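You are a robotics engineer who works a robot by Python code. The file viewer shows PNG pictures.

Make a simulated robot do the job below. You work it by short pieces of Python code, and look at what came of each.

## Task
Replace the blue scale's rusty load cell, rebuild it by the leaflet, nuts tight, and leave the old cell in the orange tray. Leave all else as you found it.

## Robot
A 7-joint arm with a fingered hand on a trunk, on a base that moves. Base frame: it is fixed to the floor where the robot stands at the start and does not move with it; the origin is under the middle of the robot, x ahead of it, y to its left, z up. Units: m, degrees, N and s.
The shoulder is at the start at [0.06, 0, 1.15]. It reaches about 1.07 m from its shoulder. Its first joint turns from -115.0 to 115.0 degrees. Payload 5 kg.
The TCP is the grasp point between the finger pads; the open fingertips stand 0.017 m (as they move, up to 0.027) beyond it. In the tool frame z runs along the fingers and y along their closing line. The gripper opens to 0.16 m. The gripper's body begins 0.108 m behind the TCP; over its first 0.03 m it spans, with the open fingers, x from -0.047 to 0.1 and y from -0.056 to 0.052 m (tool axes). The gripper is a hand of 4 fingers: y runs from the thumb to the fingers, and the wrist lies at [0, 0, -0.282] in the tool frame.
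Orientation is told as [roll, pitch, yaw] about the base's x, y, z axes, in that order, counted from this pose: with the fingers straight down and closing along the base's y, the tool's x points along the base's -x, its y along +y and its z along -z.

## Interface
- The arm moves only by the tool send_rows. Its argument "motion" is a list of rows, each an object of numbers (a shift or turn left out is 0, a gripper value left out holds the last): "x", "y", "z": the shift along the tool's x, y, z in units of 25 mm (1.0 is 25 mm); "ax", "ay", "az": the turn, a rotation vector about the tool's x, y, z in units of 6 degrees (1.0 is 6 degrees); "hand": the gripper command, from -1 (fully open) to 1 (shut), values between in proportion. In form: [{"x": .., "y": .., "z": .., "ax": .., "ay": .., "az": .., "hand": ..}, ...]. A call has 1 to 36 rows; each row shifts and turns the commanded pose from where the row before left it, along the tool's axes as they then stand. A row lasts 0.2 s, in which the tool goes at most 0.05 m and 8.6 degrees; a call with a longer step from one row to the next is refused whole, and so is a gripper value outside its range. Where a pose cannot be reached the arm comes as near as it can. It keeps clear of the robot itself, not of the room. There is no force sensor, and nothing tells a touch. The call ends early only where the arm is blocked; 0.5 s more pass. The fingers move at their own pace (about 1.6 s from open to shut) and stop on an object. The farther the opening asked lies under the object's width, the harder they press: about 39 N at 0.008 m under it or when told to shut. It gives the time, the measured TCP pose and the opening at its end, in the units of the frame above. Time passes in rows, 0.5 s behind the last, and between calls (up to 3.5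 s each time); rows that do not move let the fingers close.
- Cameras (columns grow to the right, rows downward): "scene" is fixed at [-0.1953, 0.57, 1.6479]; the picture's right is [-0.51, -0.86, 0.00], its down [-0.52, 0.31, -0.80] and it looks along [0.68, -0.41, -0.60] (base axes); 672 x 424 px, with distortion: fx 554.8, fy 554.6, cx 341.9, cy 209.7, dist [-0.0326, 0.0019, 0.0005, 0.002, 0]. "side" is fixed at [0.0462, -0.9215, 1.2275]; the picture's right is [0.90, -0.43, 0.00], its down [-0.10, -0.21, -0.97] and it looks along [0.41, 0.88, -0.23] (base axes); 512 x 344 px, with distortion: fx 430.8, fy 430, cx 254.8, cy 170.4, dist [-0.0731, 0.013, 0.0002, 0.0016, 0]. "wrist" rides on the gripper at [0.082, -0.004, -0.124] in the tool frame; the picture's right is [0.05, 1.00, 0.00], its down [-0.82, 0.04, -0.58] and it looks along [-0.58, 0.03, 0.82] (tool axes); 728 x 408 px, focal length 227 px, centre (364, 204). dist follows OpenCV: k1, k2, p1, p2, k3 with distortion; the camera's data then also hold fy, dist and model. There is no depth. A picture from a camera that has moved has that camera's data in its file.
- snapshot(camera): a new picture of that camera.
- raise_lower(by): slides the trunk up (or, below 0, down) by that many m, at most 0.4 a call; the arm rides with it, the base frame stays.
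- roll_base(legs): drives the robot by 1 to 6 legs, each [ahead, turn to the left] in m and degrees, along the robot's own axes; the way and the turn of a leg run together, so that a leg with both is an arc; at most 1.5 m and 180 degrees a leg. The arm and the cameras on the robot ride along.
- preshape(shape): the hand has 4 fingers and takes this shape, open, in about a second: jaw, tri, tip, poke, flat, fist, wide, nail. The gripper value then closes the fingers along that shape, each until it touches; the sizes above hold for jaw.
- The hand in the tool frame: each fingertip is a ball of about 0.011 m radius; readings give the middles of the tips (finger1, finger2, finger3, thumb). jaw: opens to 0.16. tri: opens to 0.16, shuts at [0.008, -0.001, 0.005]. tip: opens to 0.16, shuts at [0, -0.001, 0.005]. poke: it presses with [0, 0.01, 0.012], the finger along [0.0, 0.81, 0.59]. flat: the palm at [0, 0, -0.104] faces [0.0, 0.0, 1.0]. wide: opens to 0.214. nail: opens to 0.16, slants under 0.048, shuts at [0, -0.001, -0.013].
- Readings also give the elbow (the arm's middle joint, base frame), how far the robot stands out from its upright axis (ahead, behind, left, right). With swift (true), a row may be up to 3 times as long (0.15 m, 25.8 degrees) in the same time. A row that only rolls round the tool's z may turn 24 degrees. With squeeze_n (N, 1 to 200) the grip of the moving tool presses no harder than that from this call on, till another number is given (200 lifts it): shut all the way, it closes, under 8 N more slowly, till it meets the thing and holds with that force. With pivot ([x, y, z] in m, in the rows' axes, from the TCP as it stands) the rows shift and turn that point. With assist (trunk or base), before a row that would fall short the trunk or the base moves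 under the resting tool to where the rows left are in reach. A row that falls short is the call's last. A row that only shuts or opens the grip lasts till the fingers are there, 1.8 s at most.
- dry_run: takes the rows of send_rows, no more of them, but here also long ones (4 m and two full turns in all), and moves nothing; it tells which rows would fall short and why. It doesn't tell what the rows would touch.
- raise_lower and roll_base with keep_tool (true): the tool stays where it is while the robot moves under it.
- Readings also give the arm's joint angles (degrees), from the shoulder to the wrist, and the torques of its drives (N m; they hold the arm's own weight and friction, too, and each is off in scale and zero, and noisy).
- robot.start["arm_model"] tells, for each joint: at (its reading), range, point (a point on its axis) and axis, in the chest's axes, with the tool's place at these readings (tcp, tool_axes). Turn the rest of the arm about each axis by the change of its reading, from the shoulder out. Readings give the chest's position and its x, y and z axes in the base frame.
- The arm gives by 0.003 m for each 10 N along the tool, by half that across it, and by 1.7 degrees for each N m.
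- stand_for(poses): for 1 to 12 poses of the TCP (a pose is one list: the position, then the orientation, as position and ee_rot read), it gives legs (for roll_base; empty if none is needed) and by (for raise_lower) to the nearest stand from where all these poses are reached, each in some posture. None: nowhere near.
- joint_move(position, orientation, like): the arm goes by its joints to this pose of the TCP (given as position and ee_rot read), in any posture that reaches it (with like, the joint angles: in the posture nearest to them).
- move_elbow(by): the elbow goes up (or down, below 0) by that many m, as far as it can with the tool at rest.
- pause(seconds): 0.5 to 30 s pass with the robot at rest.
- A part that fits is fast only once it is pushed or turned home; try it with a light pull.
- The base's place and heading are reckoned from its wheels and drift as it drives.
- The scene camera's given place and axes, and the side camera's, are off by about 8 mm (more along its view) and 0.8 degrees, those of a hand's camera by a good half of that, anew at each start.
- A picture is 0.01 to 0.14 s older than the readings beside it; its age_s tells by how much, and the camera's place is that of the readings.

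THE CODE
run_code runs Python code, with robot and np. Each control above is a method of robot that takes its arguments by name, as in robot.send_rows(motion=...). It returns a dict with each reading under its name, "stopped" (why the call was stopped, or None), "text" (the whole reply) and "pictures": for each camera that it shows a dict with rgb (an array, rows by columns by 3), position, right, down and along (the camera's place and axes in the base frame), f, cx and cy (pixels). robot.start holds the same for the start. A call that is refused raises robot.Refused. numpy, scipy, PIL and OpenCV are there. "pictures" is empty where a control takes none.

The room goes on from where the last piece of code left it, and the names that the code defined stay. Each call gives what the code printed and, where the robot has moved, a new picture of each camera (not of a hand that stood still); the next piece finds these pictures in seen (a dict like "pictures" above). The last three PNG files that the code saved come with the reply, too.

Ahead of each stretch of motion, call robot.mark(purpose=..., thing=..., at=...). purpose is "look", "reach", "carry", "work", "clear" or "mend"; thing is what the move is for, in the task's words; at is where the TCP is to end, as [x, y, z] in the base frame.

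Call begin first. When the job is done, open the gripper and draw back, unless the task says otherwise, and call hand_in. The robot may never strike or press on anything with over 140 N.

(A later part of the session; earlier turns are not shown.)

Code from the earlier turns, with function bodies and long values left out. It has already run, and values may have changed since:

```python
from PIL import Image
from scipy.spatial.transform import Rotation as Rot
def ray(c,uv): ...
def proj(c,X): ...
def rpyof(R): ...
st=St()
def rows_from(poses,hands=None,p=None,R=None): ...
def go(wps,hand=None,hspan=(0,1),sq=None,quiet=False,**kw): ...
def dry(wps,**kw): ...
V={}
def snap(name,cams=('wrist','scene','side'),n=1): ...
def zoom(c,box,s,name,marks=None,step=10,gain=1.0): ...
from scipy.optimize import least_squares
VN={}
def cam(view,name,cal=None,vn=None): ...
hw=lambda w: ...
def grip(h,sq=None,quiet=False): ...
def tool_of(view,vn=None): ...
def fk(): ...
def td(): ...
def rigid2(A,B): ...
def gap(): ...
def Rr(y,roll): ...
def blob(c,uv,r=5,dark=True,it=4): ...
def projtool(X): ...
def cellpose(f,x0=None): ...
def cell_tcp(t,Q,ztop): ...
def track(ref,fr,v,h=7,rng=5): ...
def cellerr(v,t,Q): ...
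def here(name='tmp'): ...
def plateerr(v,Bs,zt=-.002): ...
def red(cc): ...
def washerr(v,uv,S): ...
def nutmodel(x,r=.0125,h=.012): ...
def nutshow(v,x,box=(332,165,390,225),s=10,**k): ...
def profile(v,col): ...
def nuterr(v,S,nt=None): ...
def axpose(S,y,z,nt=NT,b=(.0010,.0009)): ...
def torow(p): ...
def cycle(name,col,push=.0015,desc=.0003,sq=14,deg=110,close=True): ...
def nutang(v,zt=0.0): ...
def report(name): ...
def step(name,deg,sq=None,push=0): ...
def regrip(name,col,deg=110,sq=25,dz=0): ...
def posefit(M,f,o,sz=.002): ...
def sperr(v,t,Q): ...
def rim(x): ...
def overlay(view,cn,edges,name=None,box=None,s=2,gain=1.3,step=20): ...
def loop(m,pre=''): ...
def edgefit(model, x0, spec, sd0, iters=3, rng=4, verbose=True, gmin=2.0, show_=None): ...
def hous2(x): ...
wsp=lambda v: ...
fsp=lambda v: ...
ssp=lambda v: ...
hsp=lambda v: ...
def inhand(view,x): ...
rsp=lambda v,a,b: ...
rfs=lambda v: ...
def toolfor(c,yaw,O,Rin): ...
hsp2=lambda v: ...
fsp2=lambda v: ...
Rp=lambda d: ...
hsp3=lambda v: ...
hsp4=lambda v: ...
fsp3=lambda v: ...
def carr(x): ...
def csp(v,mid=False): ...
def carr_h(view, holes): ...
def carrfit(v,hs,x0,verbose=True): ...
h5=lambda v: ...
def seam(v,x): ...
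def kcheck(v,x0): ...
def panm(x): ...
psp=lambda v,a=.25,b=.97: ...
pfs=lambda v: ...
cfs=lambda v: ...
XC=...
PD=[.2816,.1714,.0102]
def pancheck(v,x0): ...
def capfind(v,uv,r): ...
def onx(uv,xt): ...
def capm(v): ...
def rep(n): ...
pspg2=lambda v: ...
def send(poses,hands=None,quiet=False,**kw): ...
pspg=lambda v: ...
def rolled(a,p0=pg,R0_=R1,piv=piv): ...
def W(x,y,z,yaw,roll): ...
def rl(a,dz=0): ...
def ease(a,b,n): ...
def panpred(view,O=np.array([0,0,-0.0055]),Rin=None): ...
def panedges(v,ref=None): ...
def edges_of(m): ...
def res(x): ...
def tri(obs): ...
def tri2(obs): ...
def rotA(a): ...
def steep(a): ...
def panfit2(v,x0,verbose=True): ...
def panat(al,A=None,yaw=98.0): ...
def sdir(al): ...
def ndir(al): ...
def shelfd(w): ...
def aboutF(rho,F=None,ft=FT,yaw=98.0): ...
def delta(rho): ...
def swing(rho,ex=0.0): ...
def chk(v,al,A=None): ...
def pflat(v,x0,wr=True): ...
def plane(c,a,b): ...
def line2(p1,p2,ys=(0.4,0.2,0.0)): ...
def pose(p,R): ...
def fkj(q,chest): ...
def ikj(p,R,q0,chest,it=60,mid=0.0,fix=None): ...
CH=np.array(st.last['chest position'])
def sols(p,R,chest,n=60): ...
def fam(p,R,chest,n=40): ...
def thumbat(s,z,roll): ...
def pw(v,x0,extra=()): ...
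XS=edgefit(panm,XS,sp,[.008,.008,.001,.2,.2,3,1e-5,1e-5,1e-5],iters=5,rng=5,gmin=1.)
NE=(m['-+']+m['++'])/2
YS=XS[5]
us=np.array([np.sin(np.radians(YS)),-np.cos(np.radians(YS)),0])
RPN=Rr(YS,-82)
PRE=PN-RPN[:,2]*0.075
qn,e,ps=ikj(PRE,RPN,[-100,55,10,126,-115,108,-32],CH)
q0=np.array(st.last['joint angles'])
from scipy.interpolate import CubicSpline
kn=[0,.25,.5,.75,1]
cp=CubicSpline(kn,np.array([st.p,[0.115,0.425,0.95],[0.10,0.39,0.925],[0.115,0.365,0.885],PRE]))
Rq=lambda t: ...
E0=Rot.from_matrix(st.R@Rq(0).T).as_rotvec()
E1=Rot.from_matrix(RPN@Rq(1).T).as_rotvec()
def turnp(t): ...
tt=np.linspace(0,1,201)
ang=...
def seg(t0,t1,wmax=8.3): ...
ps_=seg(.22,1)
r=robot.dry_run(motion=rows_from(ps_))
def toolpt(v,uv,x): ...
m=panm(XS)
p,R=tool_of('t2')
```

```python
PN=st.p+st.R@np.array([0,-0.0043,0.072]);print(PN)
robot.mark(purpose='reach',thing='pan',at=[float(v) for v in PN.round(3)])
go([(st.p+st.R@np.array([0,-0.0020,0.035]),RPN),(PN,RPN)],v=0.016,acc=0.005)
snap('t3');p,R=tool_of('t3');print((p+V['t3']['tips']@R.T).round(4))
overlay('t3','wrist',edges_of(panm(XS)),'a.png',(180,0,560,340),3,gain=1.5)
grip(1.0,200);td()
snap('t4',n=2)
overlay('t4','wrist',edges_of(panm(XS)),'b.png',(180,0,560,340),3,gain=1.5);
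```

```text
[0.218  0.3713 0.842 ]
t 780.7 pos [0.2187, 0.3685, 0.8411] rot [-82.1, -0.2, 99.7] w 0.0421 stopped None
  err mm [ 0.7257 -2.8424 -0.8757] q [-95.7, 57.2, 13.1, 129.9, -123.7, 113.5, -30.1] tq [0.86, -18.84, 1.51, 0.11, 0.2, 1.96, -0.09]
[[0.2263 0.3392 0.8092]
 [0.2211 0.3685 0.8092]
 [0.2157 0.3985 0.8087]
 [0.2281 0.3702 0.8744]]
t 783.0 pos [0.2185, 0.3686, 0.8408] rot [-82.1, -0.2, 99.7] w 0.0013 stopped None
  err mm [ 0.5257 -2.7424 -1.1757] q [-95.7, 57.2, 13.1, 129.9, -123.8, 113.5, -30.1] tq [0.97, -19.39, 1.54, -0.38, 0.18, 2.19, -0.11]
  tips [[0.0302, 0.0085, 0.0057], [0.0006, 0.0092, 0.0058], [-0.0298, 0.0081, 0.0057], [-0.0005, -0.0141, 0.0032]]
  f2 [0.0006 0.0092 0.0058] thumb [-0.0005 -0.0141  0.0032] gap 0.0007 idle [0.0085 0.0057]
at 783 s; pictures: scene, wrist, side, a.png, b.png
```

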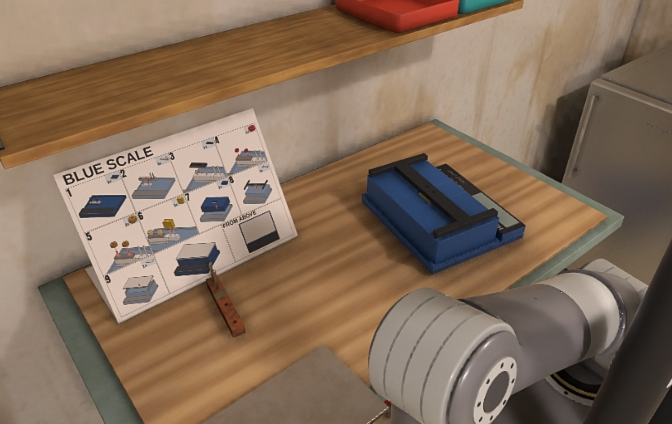

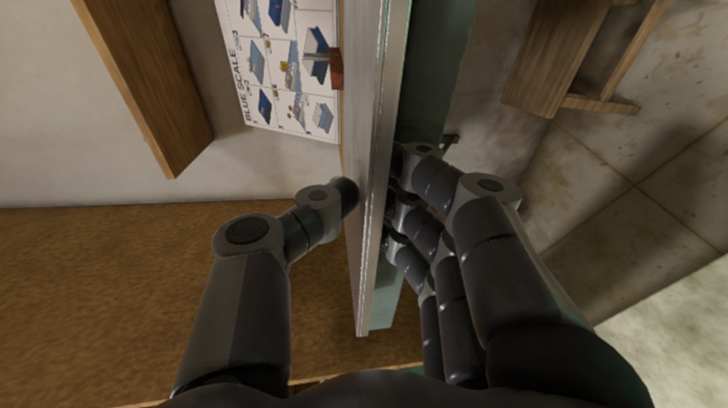

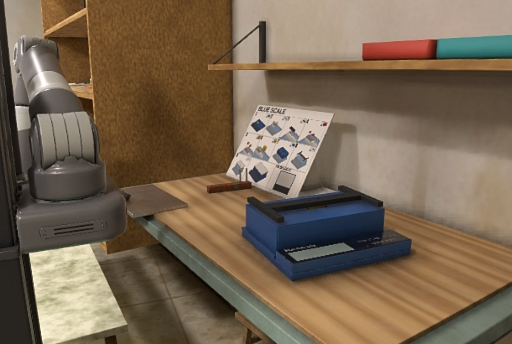

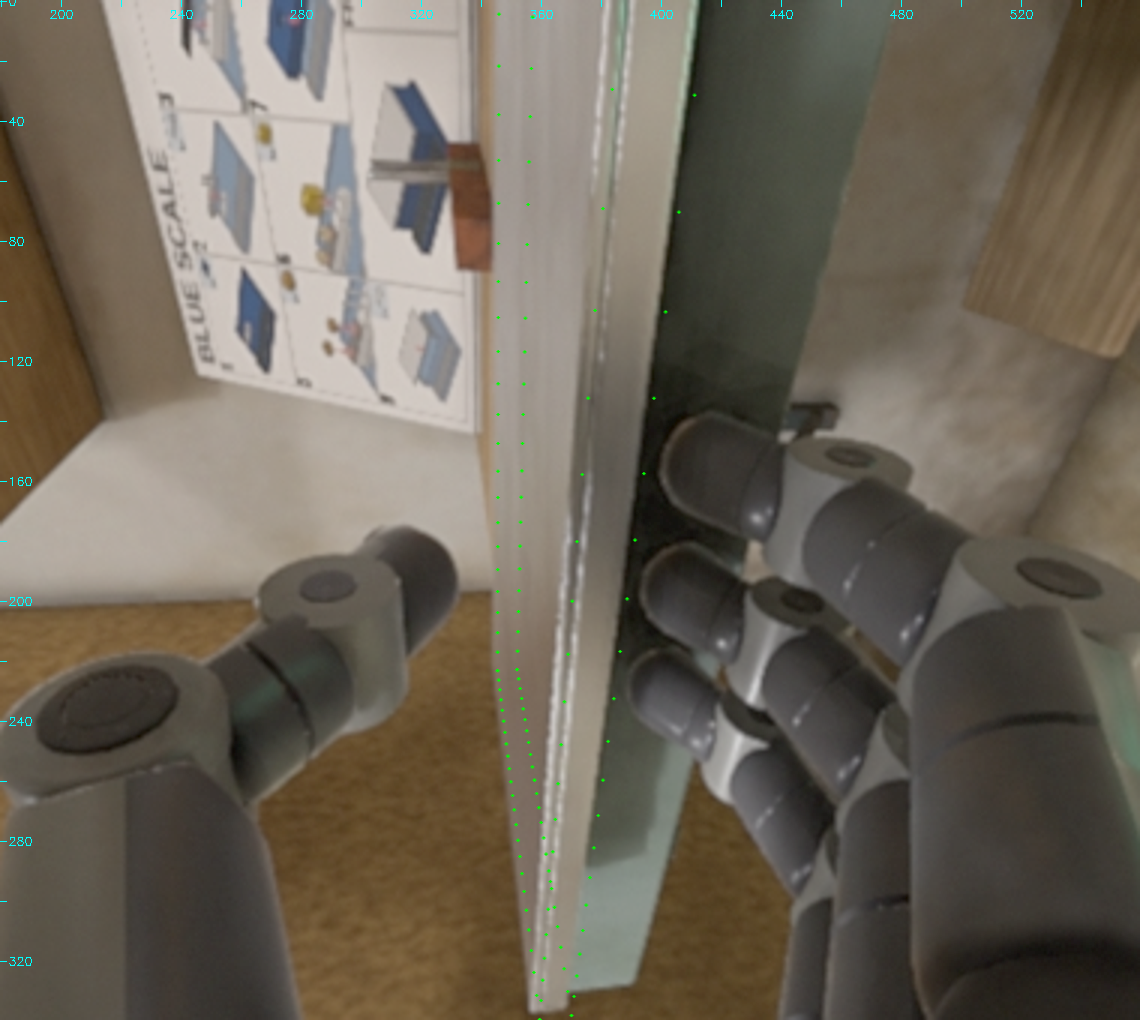

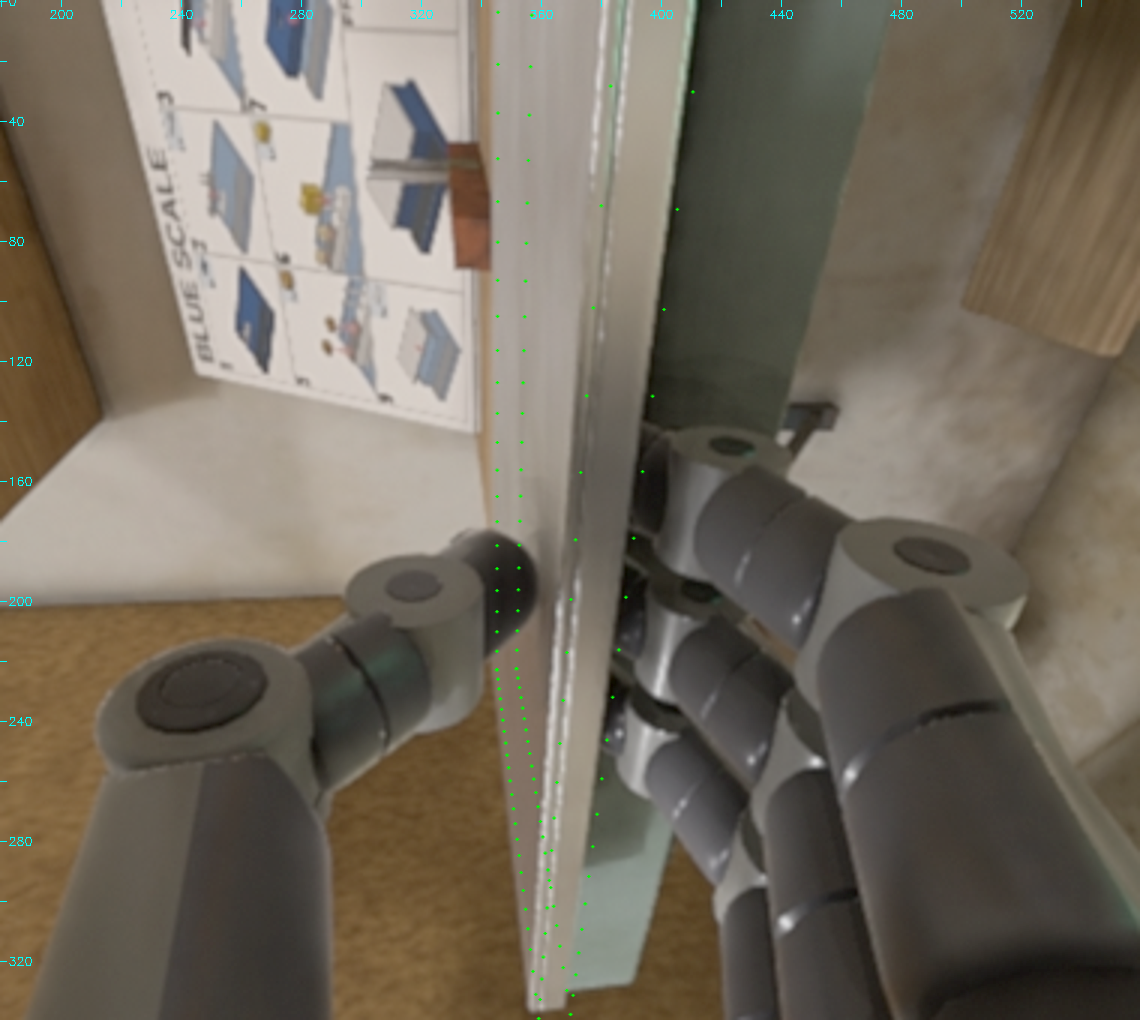

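```python
P0=st.p.copy();Lp=0.143+0.0045
def arc(al,be,dz=0): return P0+us*Lp*(1-np.cos(np.radians(al)))+np.array([0,0,Lp*np.sin(np.radians(al))+dz]),Rr(YS,-90+be)
w=[arc(10,9),arc(20,11),arc(30,14),arc(36,17,0.008),arc(36,18,0.03)]
r=dry(w,v=0.015,w=4)
assert 'every row is in reach' in r['text']
robot.mark(purpose='carry',thing='pan',at=[float(v) for v in w[-1][0].round(3)])
go(w,v=0.015,w=4,acc=0.004,blend=0.01);td()
snap('u0',n=2)
zoom(V['u0']['pics']['side'],(100,120,240,230),7,'a.png',gain=1.4);
```

```text
9 every row is in reach
fingertips at the last pose, as now bent (base frame): [[0.255, 0.346, 0.946], [0.249, 0.375, 0.946], [0.245, 0.405, 0.947], [0.255, 0.376, 0.968]]
t 785.6 pos [0.2465, 0.3738, 0.9579] rot [-72.0, 0.1, 99.7] w 0.002 stopped None
  err mm [ 0.7614 -2.3061 -0.774 ] q [-83.9, 28.4, 20.5, 140.0, -116.3, 99.0, -43.3] tq [0.74, -16.14, 1.12, -3.14, -0.69, 3.13, -0.17]
  f2 [-0.0004  0.0074  0.005 ] thumb [ 0.     -0.0113  0.0031] gap -0.0039 idle [0.0084 0.0054]
at 786 s; pictures: scene, wrist, side, a.png
```

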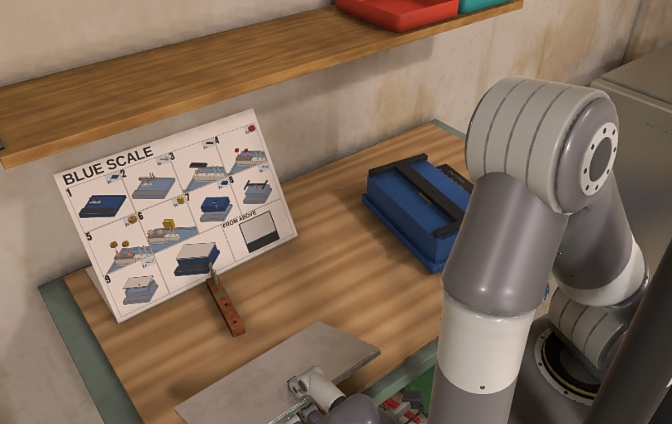

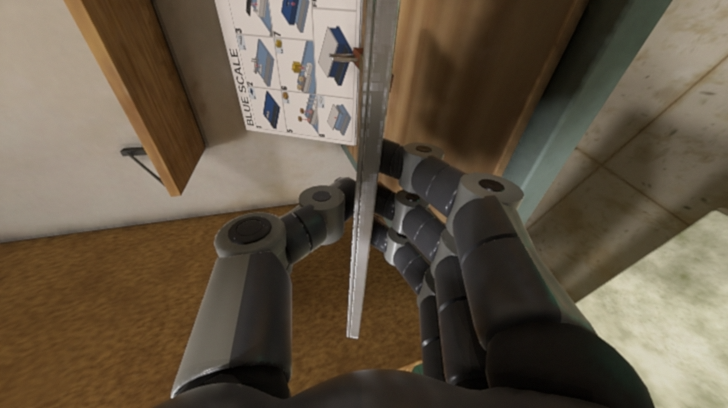

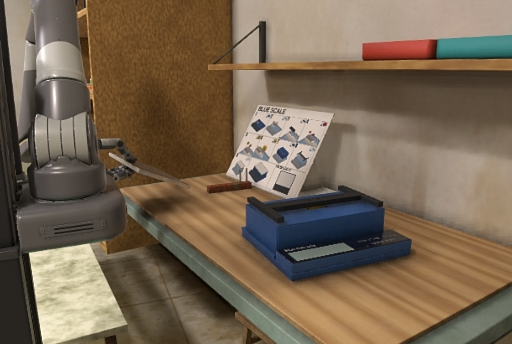

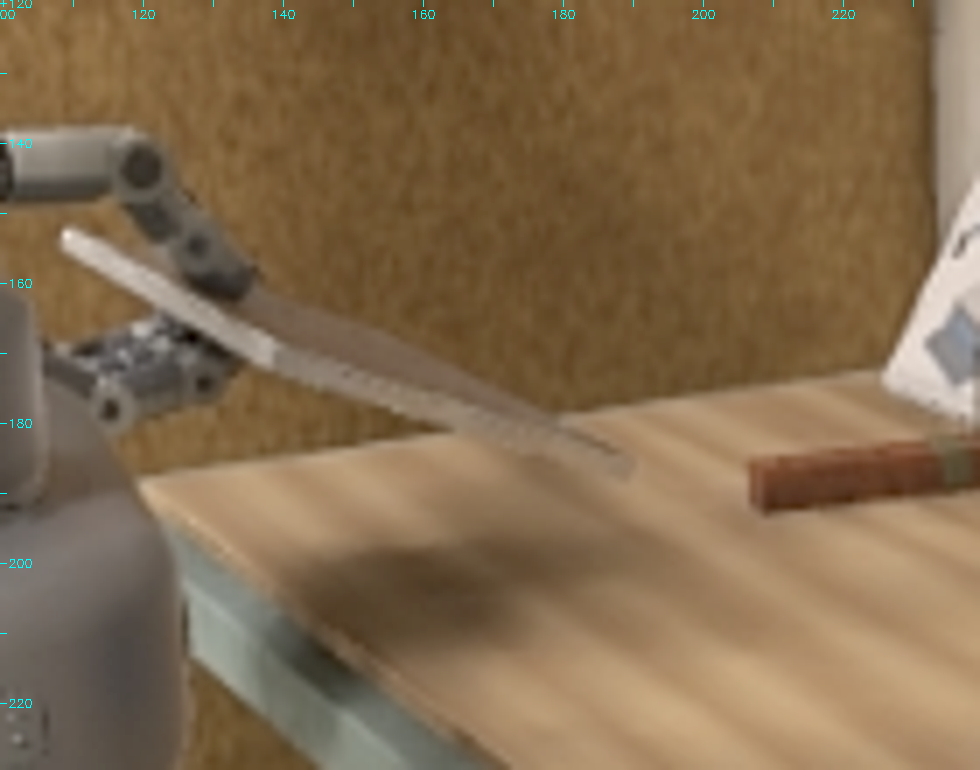

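```python
def corners_fit(v,pts,x0):
    def res(x):
        m=panm(np.r_[x,PD]);return np.ravel([proj(cam(v,c),m[k])[0]-np.array(uv) for c,k,uv in pts])
    s=least_squares(res,x0[:6],x_scale='jac');print(s.x.round(4),s.fun.round(1));return np.r_[s.x,PD]
p,R=tool_of('u0')
x0=np.r_[p+us*0.055+np.array([0,0,-0.025]),25,0,YS,PD]
XU=corners_fit('u0',[('scene','--',(319,321.5)),('scene','-+',(380,348.5)),('scene','+-',(174.5,408)),('side','-+',(138.5,168.5)),('side','++',(109,152)),('side','--',(190,185.5)),('wrist','++',(346.5,337.5)),('wrist','b++',(357.5,338))],x0)
sp=[('u0','scene','--','+-',.05,.95,25),('u0','scene','--','-+',.1,.9,15),('u0','scene','+-','++',.05,.25,5),('u0','side','b-+','b--',.1,.9,12),('u0','side','-+','++',.65,.95,6),('u0','wrist','-+','++',.62,.97,12),('u0','wrist','b-+','b++',.75,.97,8),('u0','wrist','b-+','b++',.25,.36,8),('u0','wrist','++','b++',.2,.8,5)]
XU=edgefit(panm,XU,sp,[.005,.005,.005,2,2,2,1e-5,1e-5,1e-5],iters=4,rng=3,gmin=1.)
OI,RI=inhand('u0',XU);print('O',OI*1000);Rp_=Rot.from_euler('xyz',XU[3:6],degrees=True).as_matrix();print(((p+V['u0']['tips']@R.T-XU[:3])@Rp_*1000).round(1))
overlay('u0','scene',edges_of(panm(XU)),'a.png',(160,300,400,424),5)
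overlay('u0','wrist',edges_of(panm(XU)),'b.png',(280,0,460,350),3.5,gain=1.5)
overlay('u0','side',edges_of(panm(XU)),'c.png',(100,130,210,200),9,gain=1.5);
```

```text
[ 0.3007  0.3891  0.9321 26.115  -0.6682 98.2117] [ 0.5 -0.  -0.4 -0.5 -0.4 -0.6 -0.2 -0.2  0.9 -0.3  0.3  1.1  0.5 -0.3 -0.   1.1]
x [ 0.3028  0.3895  0.9322 25.8138 -1.1631 98.962   0.2816  0.1714  0.0102]
   [('sc--|+-', 25, -0.0, 0.14), ('sc--|-+', 15, 0.09, 0.31), ('sc+-|++', 5, -0.13, 0.07), ('sib-+|b--', 12, -0.16, 0.63), ('si-+|++', 6, 0.53, 0.14), ('wr-+|++', 12, -0.82, 0.27), ('wrb-+|b++', 8, 0.99, 0.07), ('wrb-+|b++', 8, 0.14, 0.31), ('wr++|b++', 5, 0.13, 0.09)]
O [-4.822   5.6932 63.8927]
[[-35.5  57.4  -9.7]
 [ -4.9  58.1  -9.6]
 [ 25.2  57.   -9.9]
 [ -4.9  62.5   8.7]]
at 786 s; pictures: a.png, b.png, c.png
```

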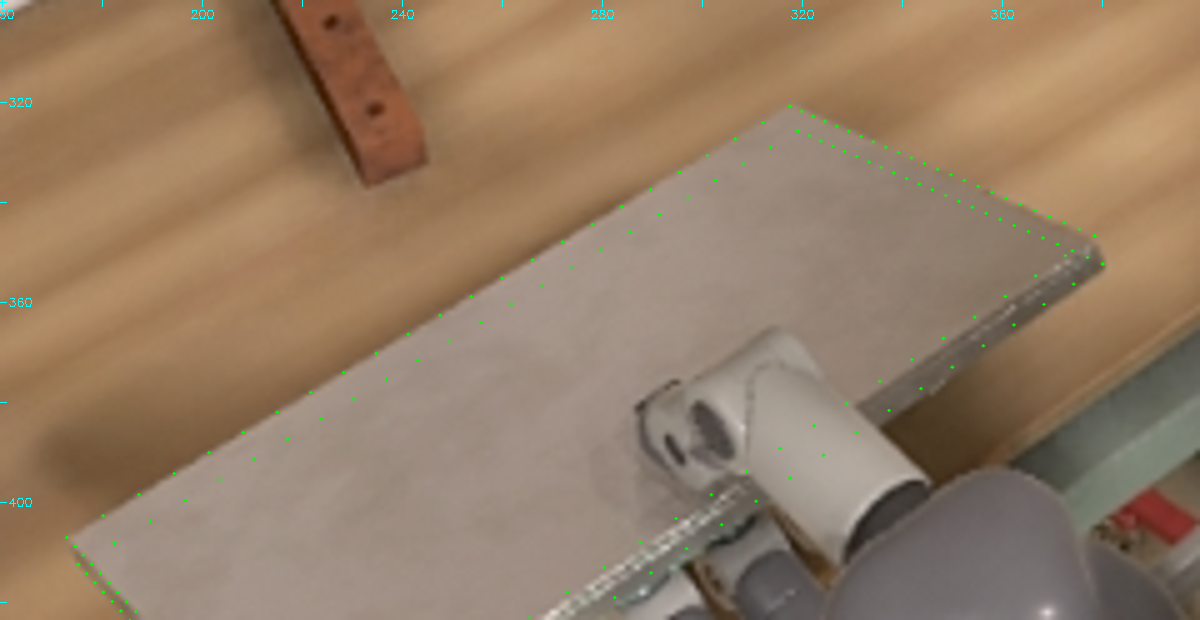

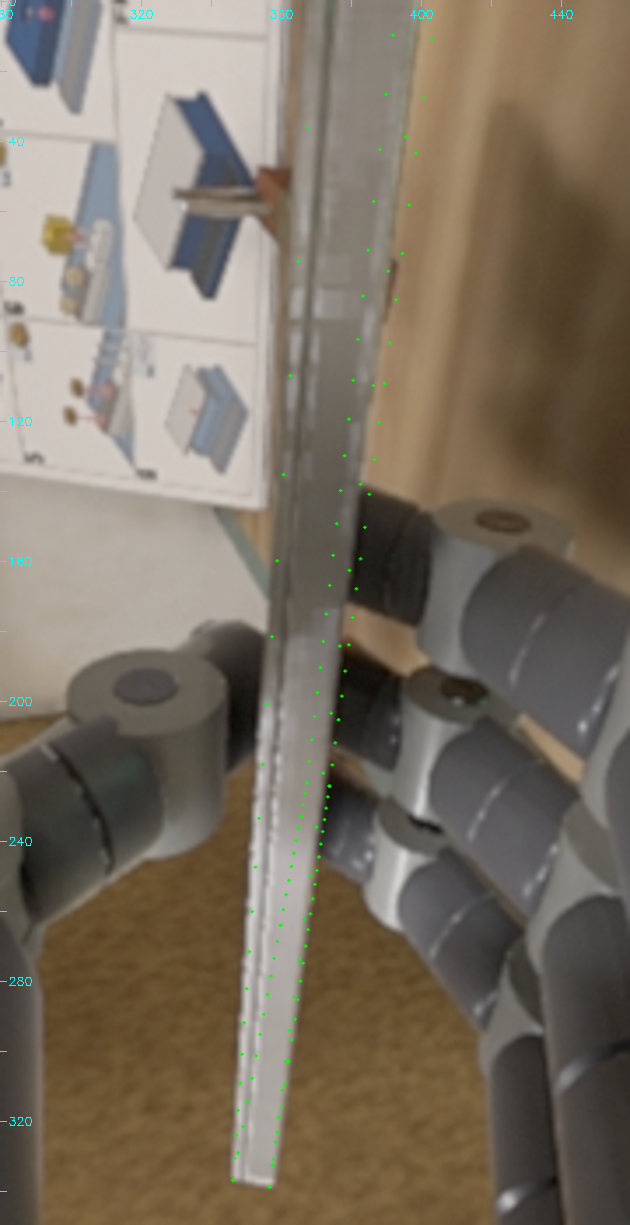

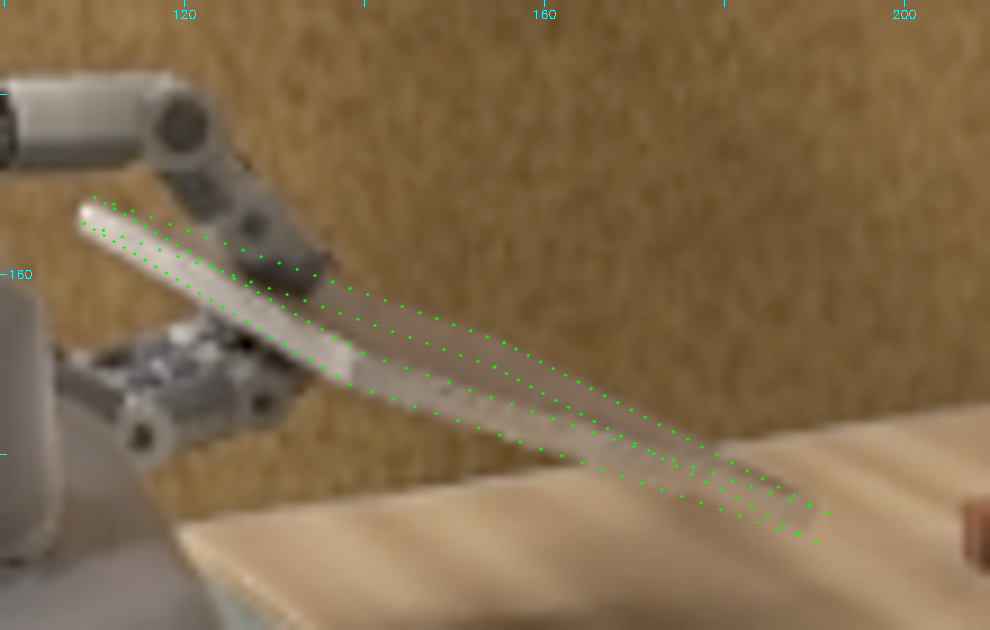

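```python
print(XC)
def pantarget(al,dz=0.0,out=0.0,dx=0.0):
    # pan pose hinged on the carrier's -y arm ends; out = slid outward along its own plane
    yaw=XC[5];Rz=Rot.from_euler('z',yaw,degrees=True).as_matrix();Rp_=Rot.from_euler('xyz',[al,0,yaw],degrees=True).as_matrix()
    H=XC[:3]+Rz@np.array([dx,-0.0799,0]);c=H+Rp_@np.array([0,0.0799-out,0.0022])+np.array([0,0,dz]);return c,Rp_
def handfor(c,Rp_,O=None,Rin=None):
    O=OI if O is None else O;Rin=RI if Rin is None else Rin;Rt=Rp_@Rin.T;return c-Rt@O,Rt
HP,HR=handfor(*pantarget(22,0.03,0.004));print(HP,rpyof(HR))
b=rpyof(HR)[0]
w=[(np.array([0.30,0.345,1.0]),Rr(88,-73)),(np.array([0.40,0.22,1.03]),Rr(52,b)),(np.array([0.52,0.03,1.03]),Rr(14,b)),(HP,HR)]
r=dry(w,v=0.035,w=5,blend=0.08)
assert 'every row is in reach' in r['text']
robot.mark(purpose='carry',thing='pan',at=[float(v) for v in HP.round(3)])
go(w,v=0.035,w=5,blend=0.08,acc=0.006);td()
snap('u1',n=3)
```

```text
[ 0.5774 -0.1224  0.9349  0.184  -0.0401 -1.9465  0.2705  0.0321  0.1597  0.0154  0.0114]
[ 0.5739 -0.0722  1.0166] [-75.8212   1.2946  -1.1714]
23 every row is in reach
fingertips at the last pose, as now bent (base frame): [[0.545, -0.075, 1.006], [0.575, -0.076, 1.005], [0.605, -0.077, 1.005], [0.576, -0.079, 1.025]]
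t 791.3 pos [0.5745, -0.0735, 1.0145] rot [-75.2, 1.0, -1.2] w 0.002 stopped None
  err mm [ 0.5681 -1.3419 -2.1322] q [-32.7, 40.5, -15.1, 100.8, -89.7, 103.6, -73.4] tq [0.12, -22.87, -6.49, -5.44, -1.89, 1.17, -0.08]
  f2 [-0.0004  0.0074  0.005 ] thumb [ 0.     -0.0113  0.0031] gap -0.0039 idle [0.0084 0.0054]
at 791 s; pictures: scene, wrist, side
```

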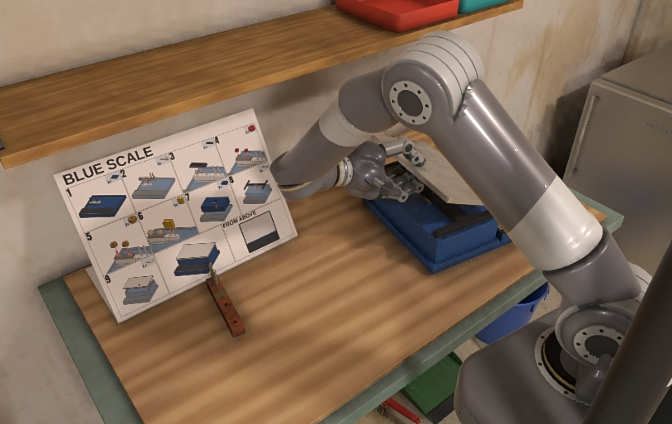

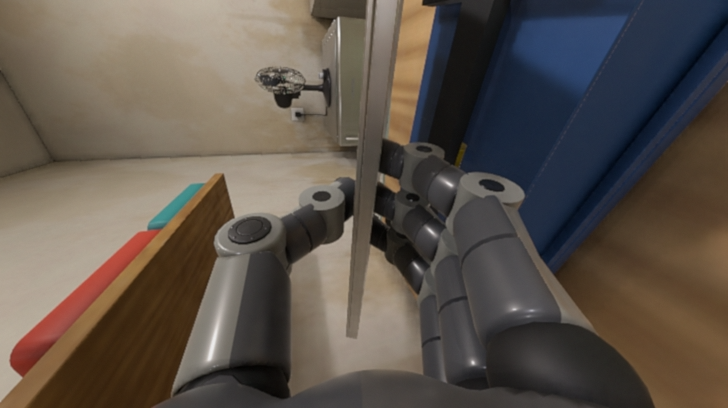

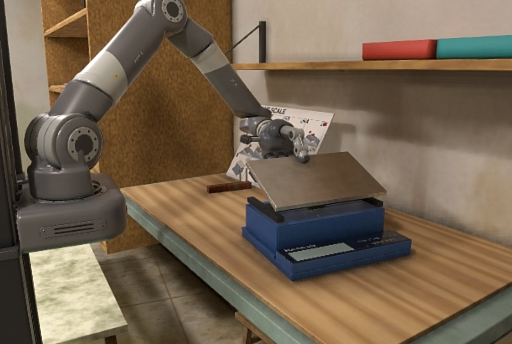

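```python
def predx(v):
    p,R=tool_of(v);return np.r_[p+R@OI,Rot.from_matrix(R@RI).as_euler('xyz',degrees=True),PD]
x0=predx('u1');print(x0)
mc=carr(XC); print(list(mc.keys()))
overlay('u1','side',edges_of(panm(x0)),'a.png',(235,140,415,250),7,gain=1.3,step=10)
overlay('u1','scene',edges_of(panm(x0)),'b.png',(350,120,530,260),7,gain=1.3,step=10);
```

```text
[ 0.5781 -0.1327  0.9926 22.5097 -0.2467 -1.8495  0.2816  0.1714  0.0102]
['r--', 'o--', 'i--', 'd--', 'e--', 'r-+', 'o-+', 'i-+', 'd-+', 'e-+', 'h-', 'r+-', 'o+-', 'i+-', 'd+-', 'e+-', 'r++', 'o++', 'i++', 'd++', 'e++', 'h+']
at 791 s; pictures: a.png, b.png
```

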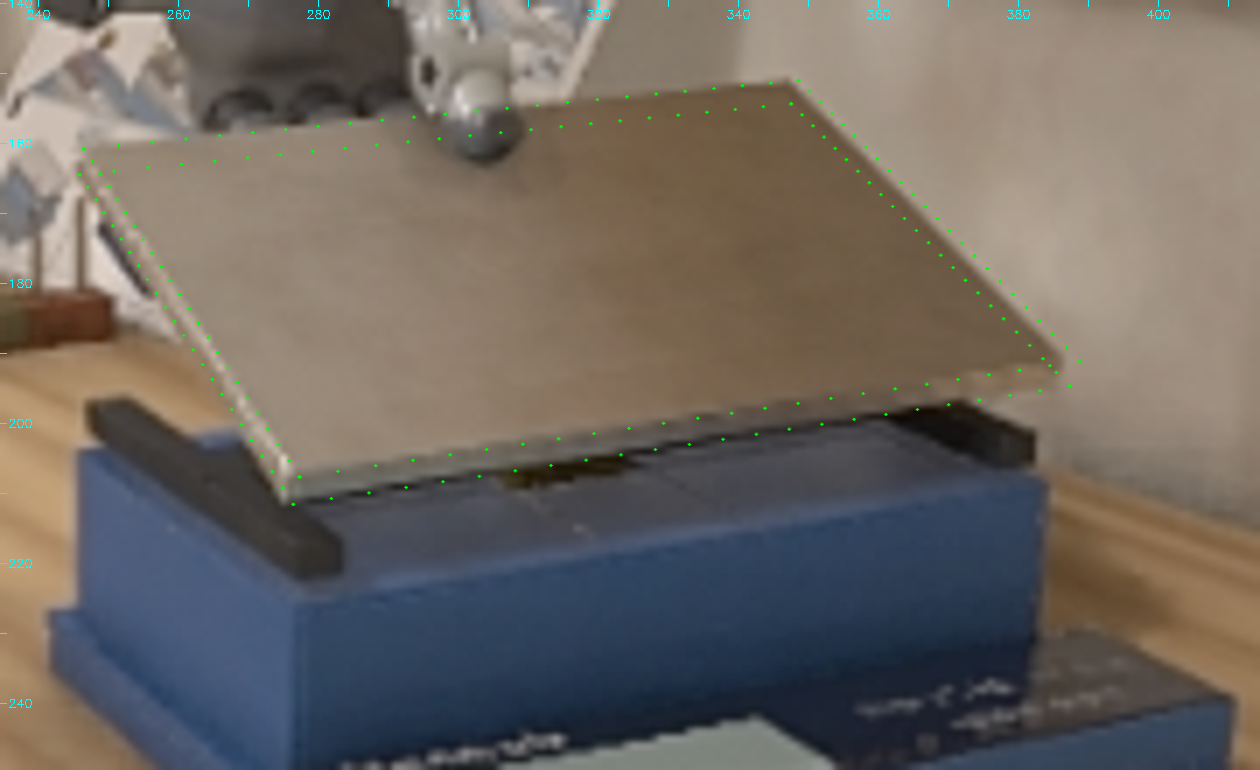

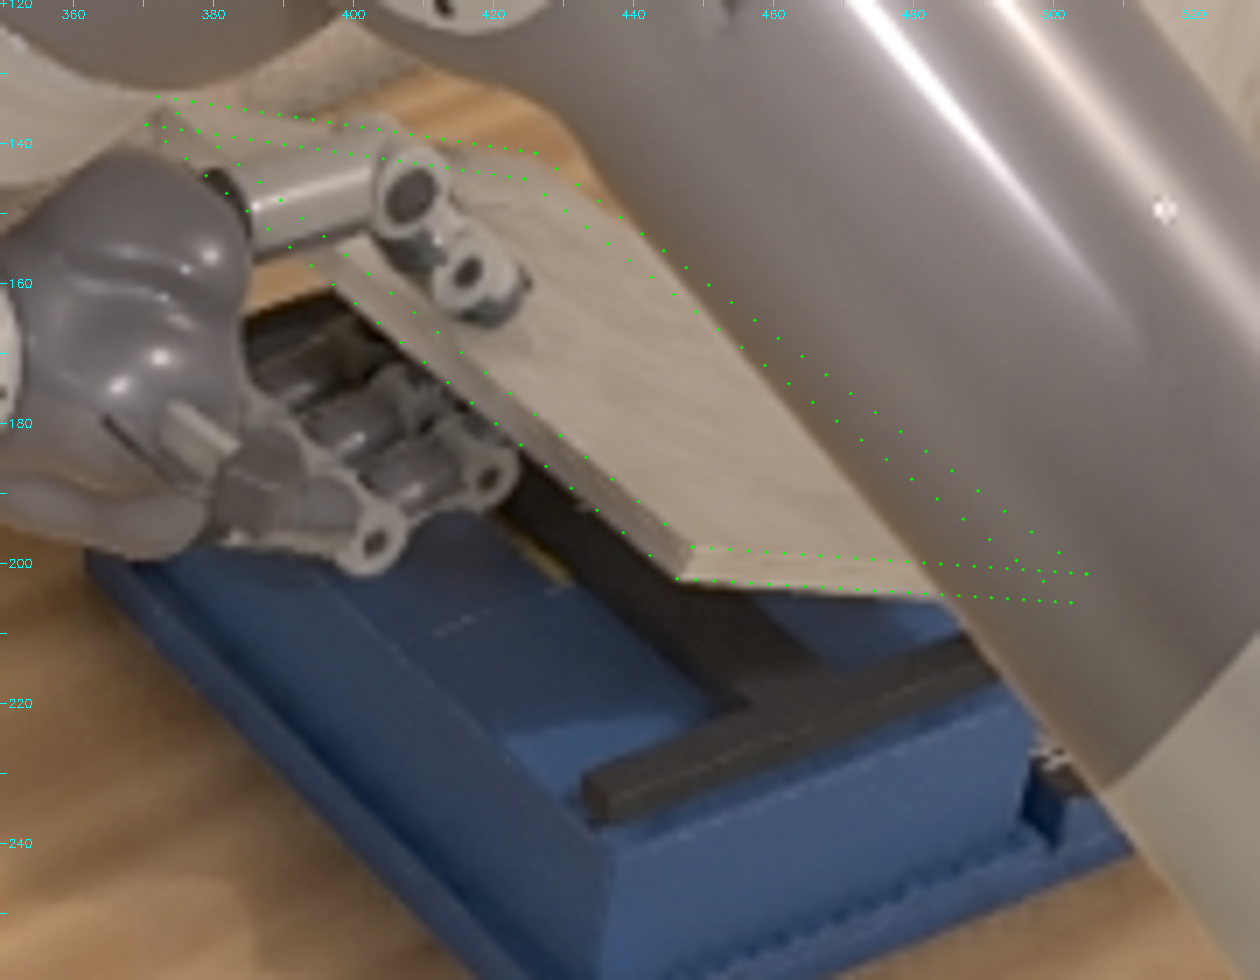

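```python
print(list(VN.keys()))
def phov(v,x0,free=False):
    sp=[(v,'side','-+','++',.2,.42,6),(v,'side','-+','++',.68,.97,10),(v,'side','+-','++',.08,.95,16),(v,'side','b--','b+-',.05,.8,18),(v,'side','b--','b-+',.05,.3,6),(v,'side','--','-+',.1,.9,10),
        (v,'scene','b-+','b++',.02,.2,8),(v,'scene','b-+','b++',.45,.62,5),(v,'scene','-+','++',.02,.6,14),(v,'scene','b--','b-+',.45,.95,10),(v,'scene','--','-+',.5,.95,10)]
    return edgefit(panm,x0,sp,[.005,.005,.005,2,2,2]+([.003,.003,.001] if free else [1e-5]*3),iters=5,rng=3,gmin=.8)
X1=phov('u1',x0);X1f=phov('u1',X1,True)
overlay('u1','side',edges_of(panm(X1f)),'a.png',(235,140,415,250),7,gain=1.3,step=10)
overlay('u1','scene',edges_of(panm(X1f)),'b.png',(350,120,530,260),7,gain=1.3,step=10)
print('carrier now');xc=edgefit(carr,XC,cfs('t2'),[.003,.003,.003,1,1,1]+[1e-5]*5,iters=3,rng=3,gmin=1.)
print('pan at start');xs0=edgefit(panm,np.r_[0.578,-0.122,0.937,0,0,-2,PD],[('s0','scene','--','+-',.05,.95,25),('s0','scene','--','-+',.1,.9,15),('s0','scene','+-','++',.1,.9,12),('s0','scene','b-+','b++',.05,.95,15),('s0','scene','b--','b-+',.05,.95,15),('s0','side','-+','++',.1,.9,12),('s0','side','+-','++',.1,.9,10),('s0','side','b--','b+-',.1,.9,12),('s0','side','b--','b-+',.1,.9,10)],[.005,.005,.005,.5,.5,2,.003,.003,.002],iters=5,rng=4,gmin=1.)
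```

```text
['a1', 'a2', 's0', 'a3', 'pan_grip2', 'pan_rel', 'pan_up', 'h0', 'i0', 'sp0']
x [ 0.5746 -0.131   0.9934 22.3751 -0.0238 -1.5766  0.2816  0.1714  0.0102]
   [('si-+|++', 6, 0.06, 0.43), ('si-+|++', 10, -0.13, 0.24), ('si+-|++', 16, -0.09, 0.16), ('sib--|b+-', 18, -0.03, 0.21), ('sib--|b-+', 6, -1.12, 0.75), ('si--|-+', 10, 1.5, 0.95), ('scb-+|b++', 8, 0.22, 0.12), ('scb-+|b++', 5, 0.05, 0.21), ('sc-+|++', 14, -0.24, 0.66), ('scb--|b-+', 10, 0.11, 0.15), ('sc--|-+', 10, -0.4, 0.62)]
x [ 0.5739 -0.1315  0.9936 22.1854  0.0434 -1.6474  0.2826  0.1721  0.0103]
   [('si-+|++', 6, -0.0, 0.45), ('si-+|++', 10, -0.12, 0.23), ('si+-|++', 16, -0.06, 0.19), ('sib--|b+-', 18, -0.0, 0.23), ('sib--|b-+', 6, -1.33, 0.61), ('si--|-+', 10, 1.27, 0.58), ('scb-+|b++', 8, 0.25, 0.07), ('scb-+|b++', 5, 0.09, 0.04), ('sc-+|++', 14, -0.2, 0.72), ('scb--|b-+', 10, -0.05, 0.18), ('sc--|-+', 10, -0.45, 1.04)]
carrier now
x [ 0.5773 -0.1225  0.9349  0.1989 -0.0405 -1.9764  0.2705  0.0321  0.1597  0.0154  0.0114]
   [('sco+-|o++', 15, -0.11, 0.11), ('scr--|r+-', 15, -0.02, 0.06), ('sci--|i-+', 6, 0.03, 0.06), ('sci--|i-+', 6, -0.03, 0.1), ('sce--|e-+', 15, 0.09, 0.18), ('scd+-|d++', 6, 0.07, 0.52), ('scd+-|d++', 6, 0.15, 0.12), ('sco+-|i+-', 3, -0.0, 0.02), ('sci++|d++', 3, -0.05, 0.13), ('sco++|e++', 3, 0.06, 0.03), ('sci--|o--', 3, -0.13, 0.05), ('sco--|e--', 3, 0.09, 0.11), ('sci-+|d-+', 3, -0.03, 0.09), ('sio+-|o++', 10, 0.08, 0.11), ('sio+-|e+-', 3, -0.21, 0.05), ('sie+-|d+-', 3, -0.1, 0.14), ('sio-+|i-+', 3, -0.01, 0.02), ('sio-+|e-+', 3, -0.13, 0.1), ('sie--|e-+', 10, -0.16, 0.1), ('sii--|d--', 3, 0.16, 0.04), ('sie--|d--', 3, -0.07, 0.06), ('sio++|i++', 3, 0.14, 0.02), ('sii++|d++', 3, -0.0, 0.03)]
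pan at start
x [ 0.5782 -0.127   0.934   1.5146 -0.2233 -3.5596  0.2911  0.1828  0.0015]
   [('sc--|+-', 25, 0.06, 0.4), ('sc--|-+', 15, 0.2, 0.57), ('sc+-|++', 12, 0.2, 0.47), ('scb-+|b++', 15, -0.01, 0.24), ('scb--|b-+', 15, -0.14, 0.38), ('si-+|++', 12, 0.11, 0.59), ('si+-|++', 10, -0.26, 0.3), ('sib--|b+-', 12, -0.14, 0.21), ('sib--|b-+', 10, 0.03, 0.32)]
at 791 s; pictures: a.png, b.png
```

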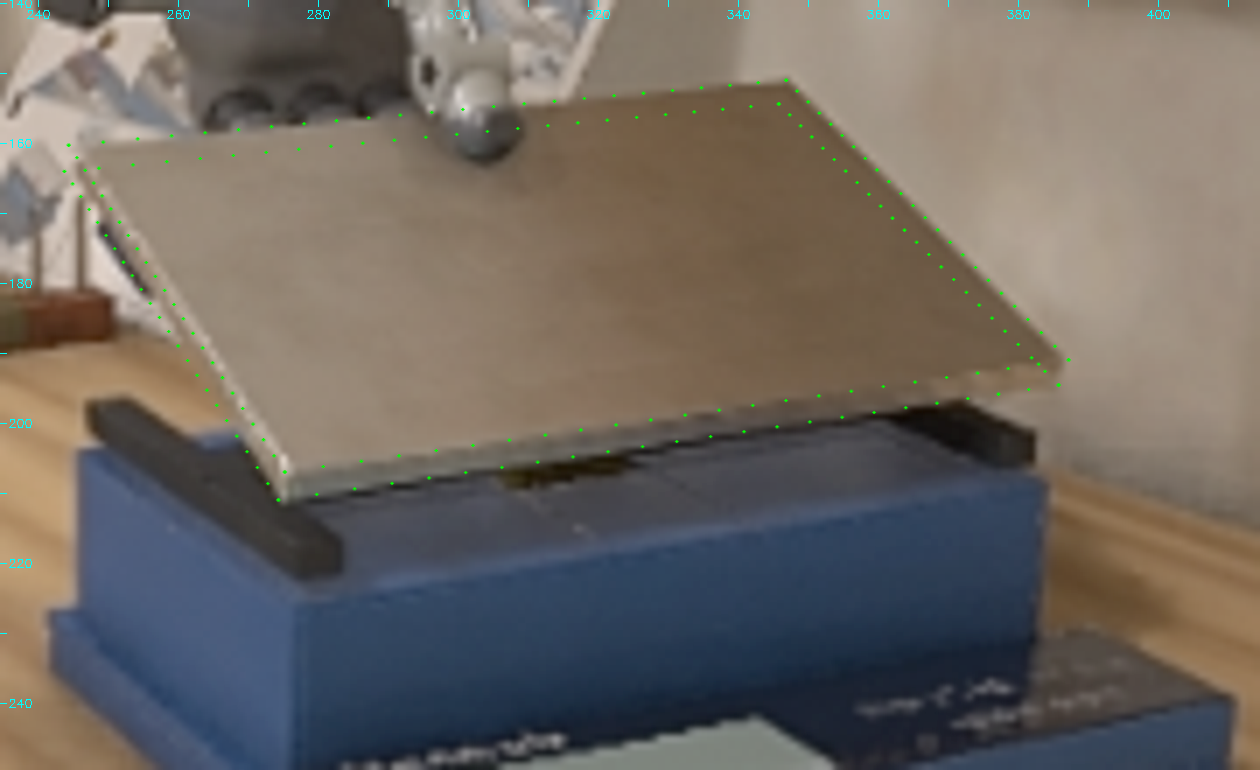

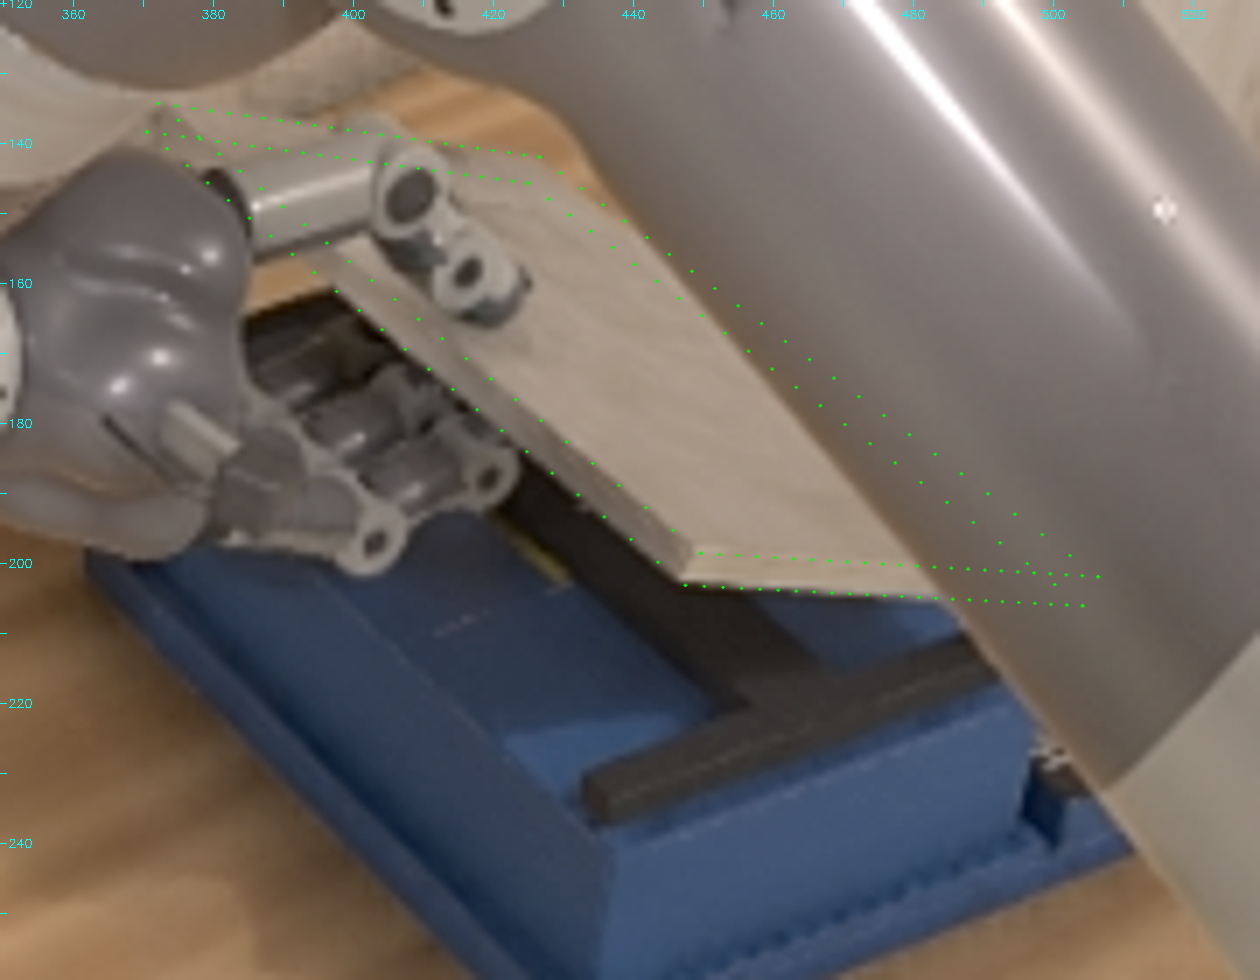

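```python
def nudge(d,dyaw=0.0,about=None):
    Q=Rot.from_euler('z',dyaw,degrees=True).as_matrix();a=st.p if about is None else about
    return a+Q@(st.p-a)+np.array(d),Q@st.R
pt,Rt=nudge([0.0017,-0.002,-0.013],-0.35,X1[:3])
robot.mark(purpose='carry',thing='pan',at=[0.578,-0.066,0.955])
go([(pt,Rt)],v=0.004)
snap('u2',n=4)
X2=phov('u2',X1+np.r_[0.0017,-0.002,-0.013,0,0,-.35,0,0,0])
def cedges(x): 
    m=carr(x);return [(m[a],m[b]) for s in '-+' for a,b in [('o%s-'%s,'o%s+'%s),('o%s-'%s,'i%s-'%s),('o%s-'%s,'e%s-'%s),('i%s-'%s,'d%s-'%s)]]
a=zoom(V['u2']['pics']['side'],(255,190,305,235),14,None,gain=1.4,step=5);b=zoom(V['u2']['pics']['side'],(355,175,405,220),14,None,gain=1.4,step=5)
a2=overlay('u2','side',edges_of(panm(X2))+cedges(XC),None,(255,190,305,235),14,gain=1.4,step=5);b2=overlay('u2','side',edges_of(panm(X2))+cedges(XC),None,(355,175,405,220),14,gain=1.4,step=5)
Image.fromarray(np.vstack([np.hstack([a,b]),np.hstack([a2,b2])])).save('a.png')
overlay('u2','scene',edges_of(panm(X2)),'b.png',(350,120,530,260),7,gain=1.3,step=10);
```

```text
t 792.6 pos [0.5766, -0.0756, 1.0022] rot [-75.7, 1.4, -1.4] w 0.002 stopped None
  err mm [ 0.6088 -1.4451 -1.4322] q [-32.2, 42.3, -15.0, 100.1, -89.3, 103.2, -72.6] tq [1.27, -23.54, -6.97, -5.32, -1.96, 1.1, -0.05]
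x [ 0.5761 -0.1323  0.9817 22.016   0.1163 -1.9674  0.2816  0.1714  0.0102]
   [('si-+|++', 6, 0.1, 0.48), ('si-+|++', 10, -0.16, 0.09), ('si+-|++', 16, -0.03, 0.1), ('sib--|b+-', 18, -0.1, 0.74), ('sib--|b-+', 6, -0.54, 0.8), ('si--|-+', 10, 0.93, 1.0), ('scb-+|b++', 8, 0.21, 0.06), ('scb-+|b++', 5, 0.17, 0.05), ('sc-+|++', 14, -0.28, 0.67), ('scb--|b-+', 10, -0.23, 0.17), ('sc--|-+', 10, -0.0, 1.25)]
at 793 s; pictures: scene, wrist, side, a.png, b.png
```

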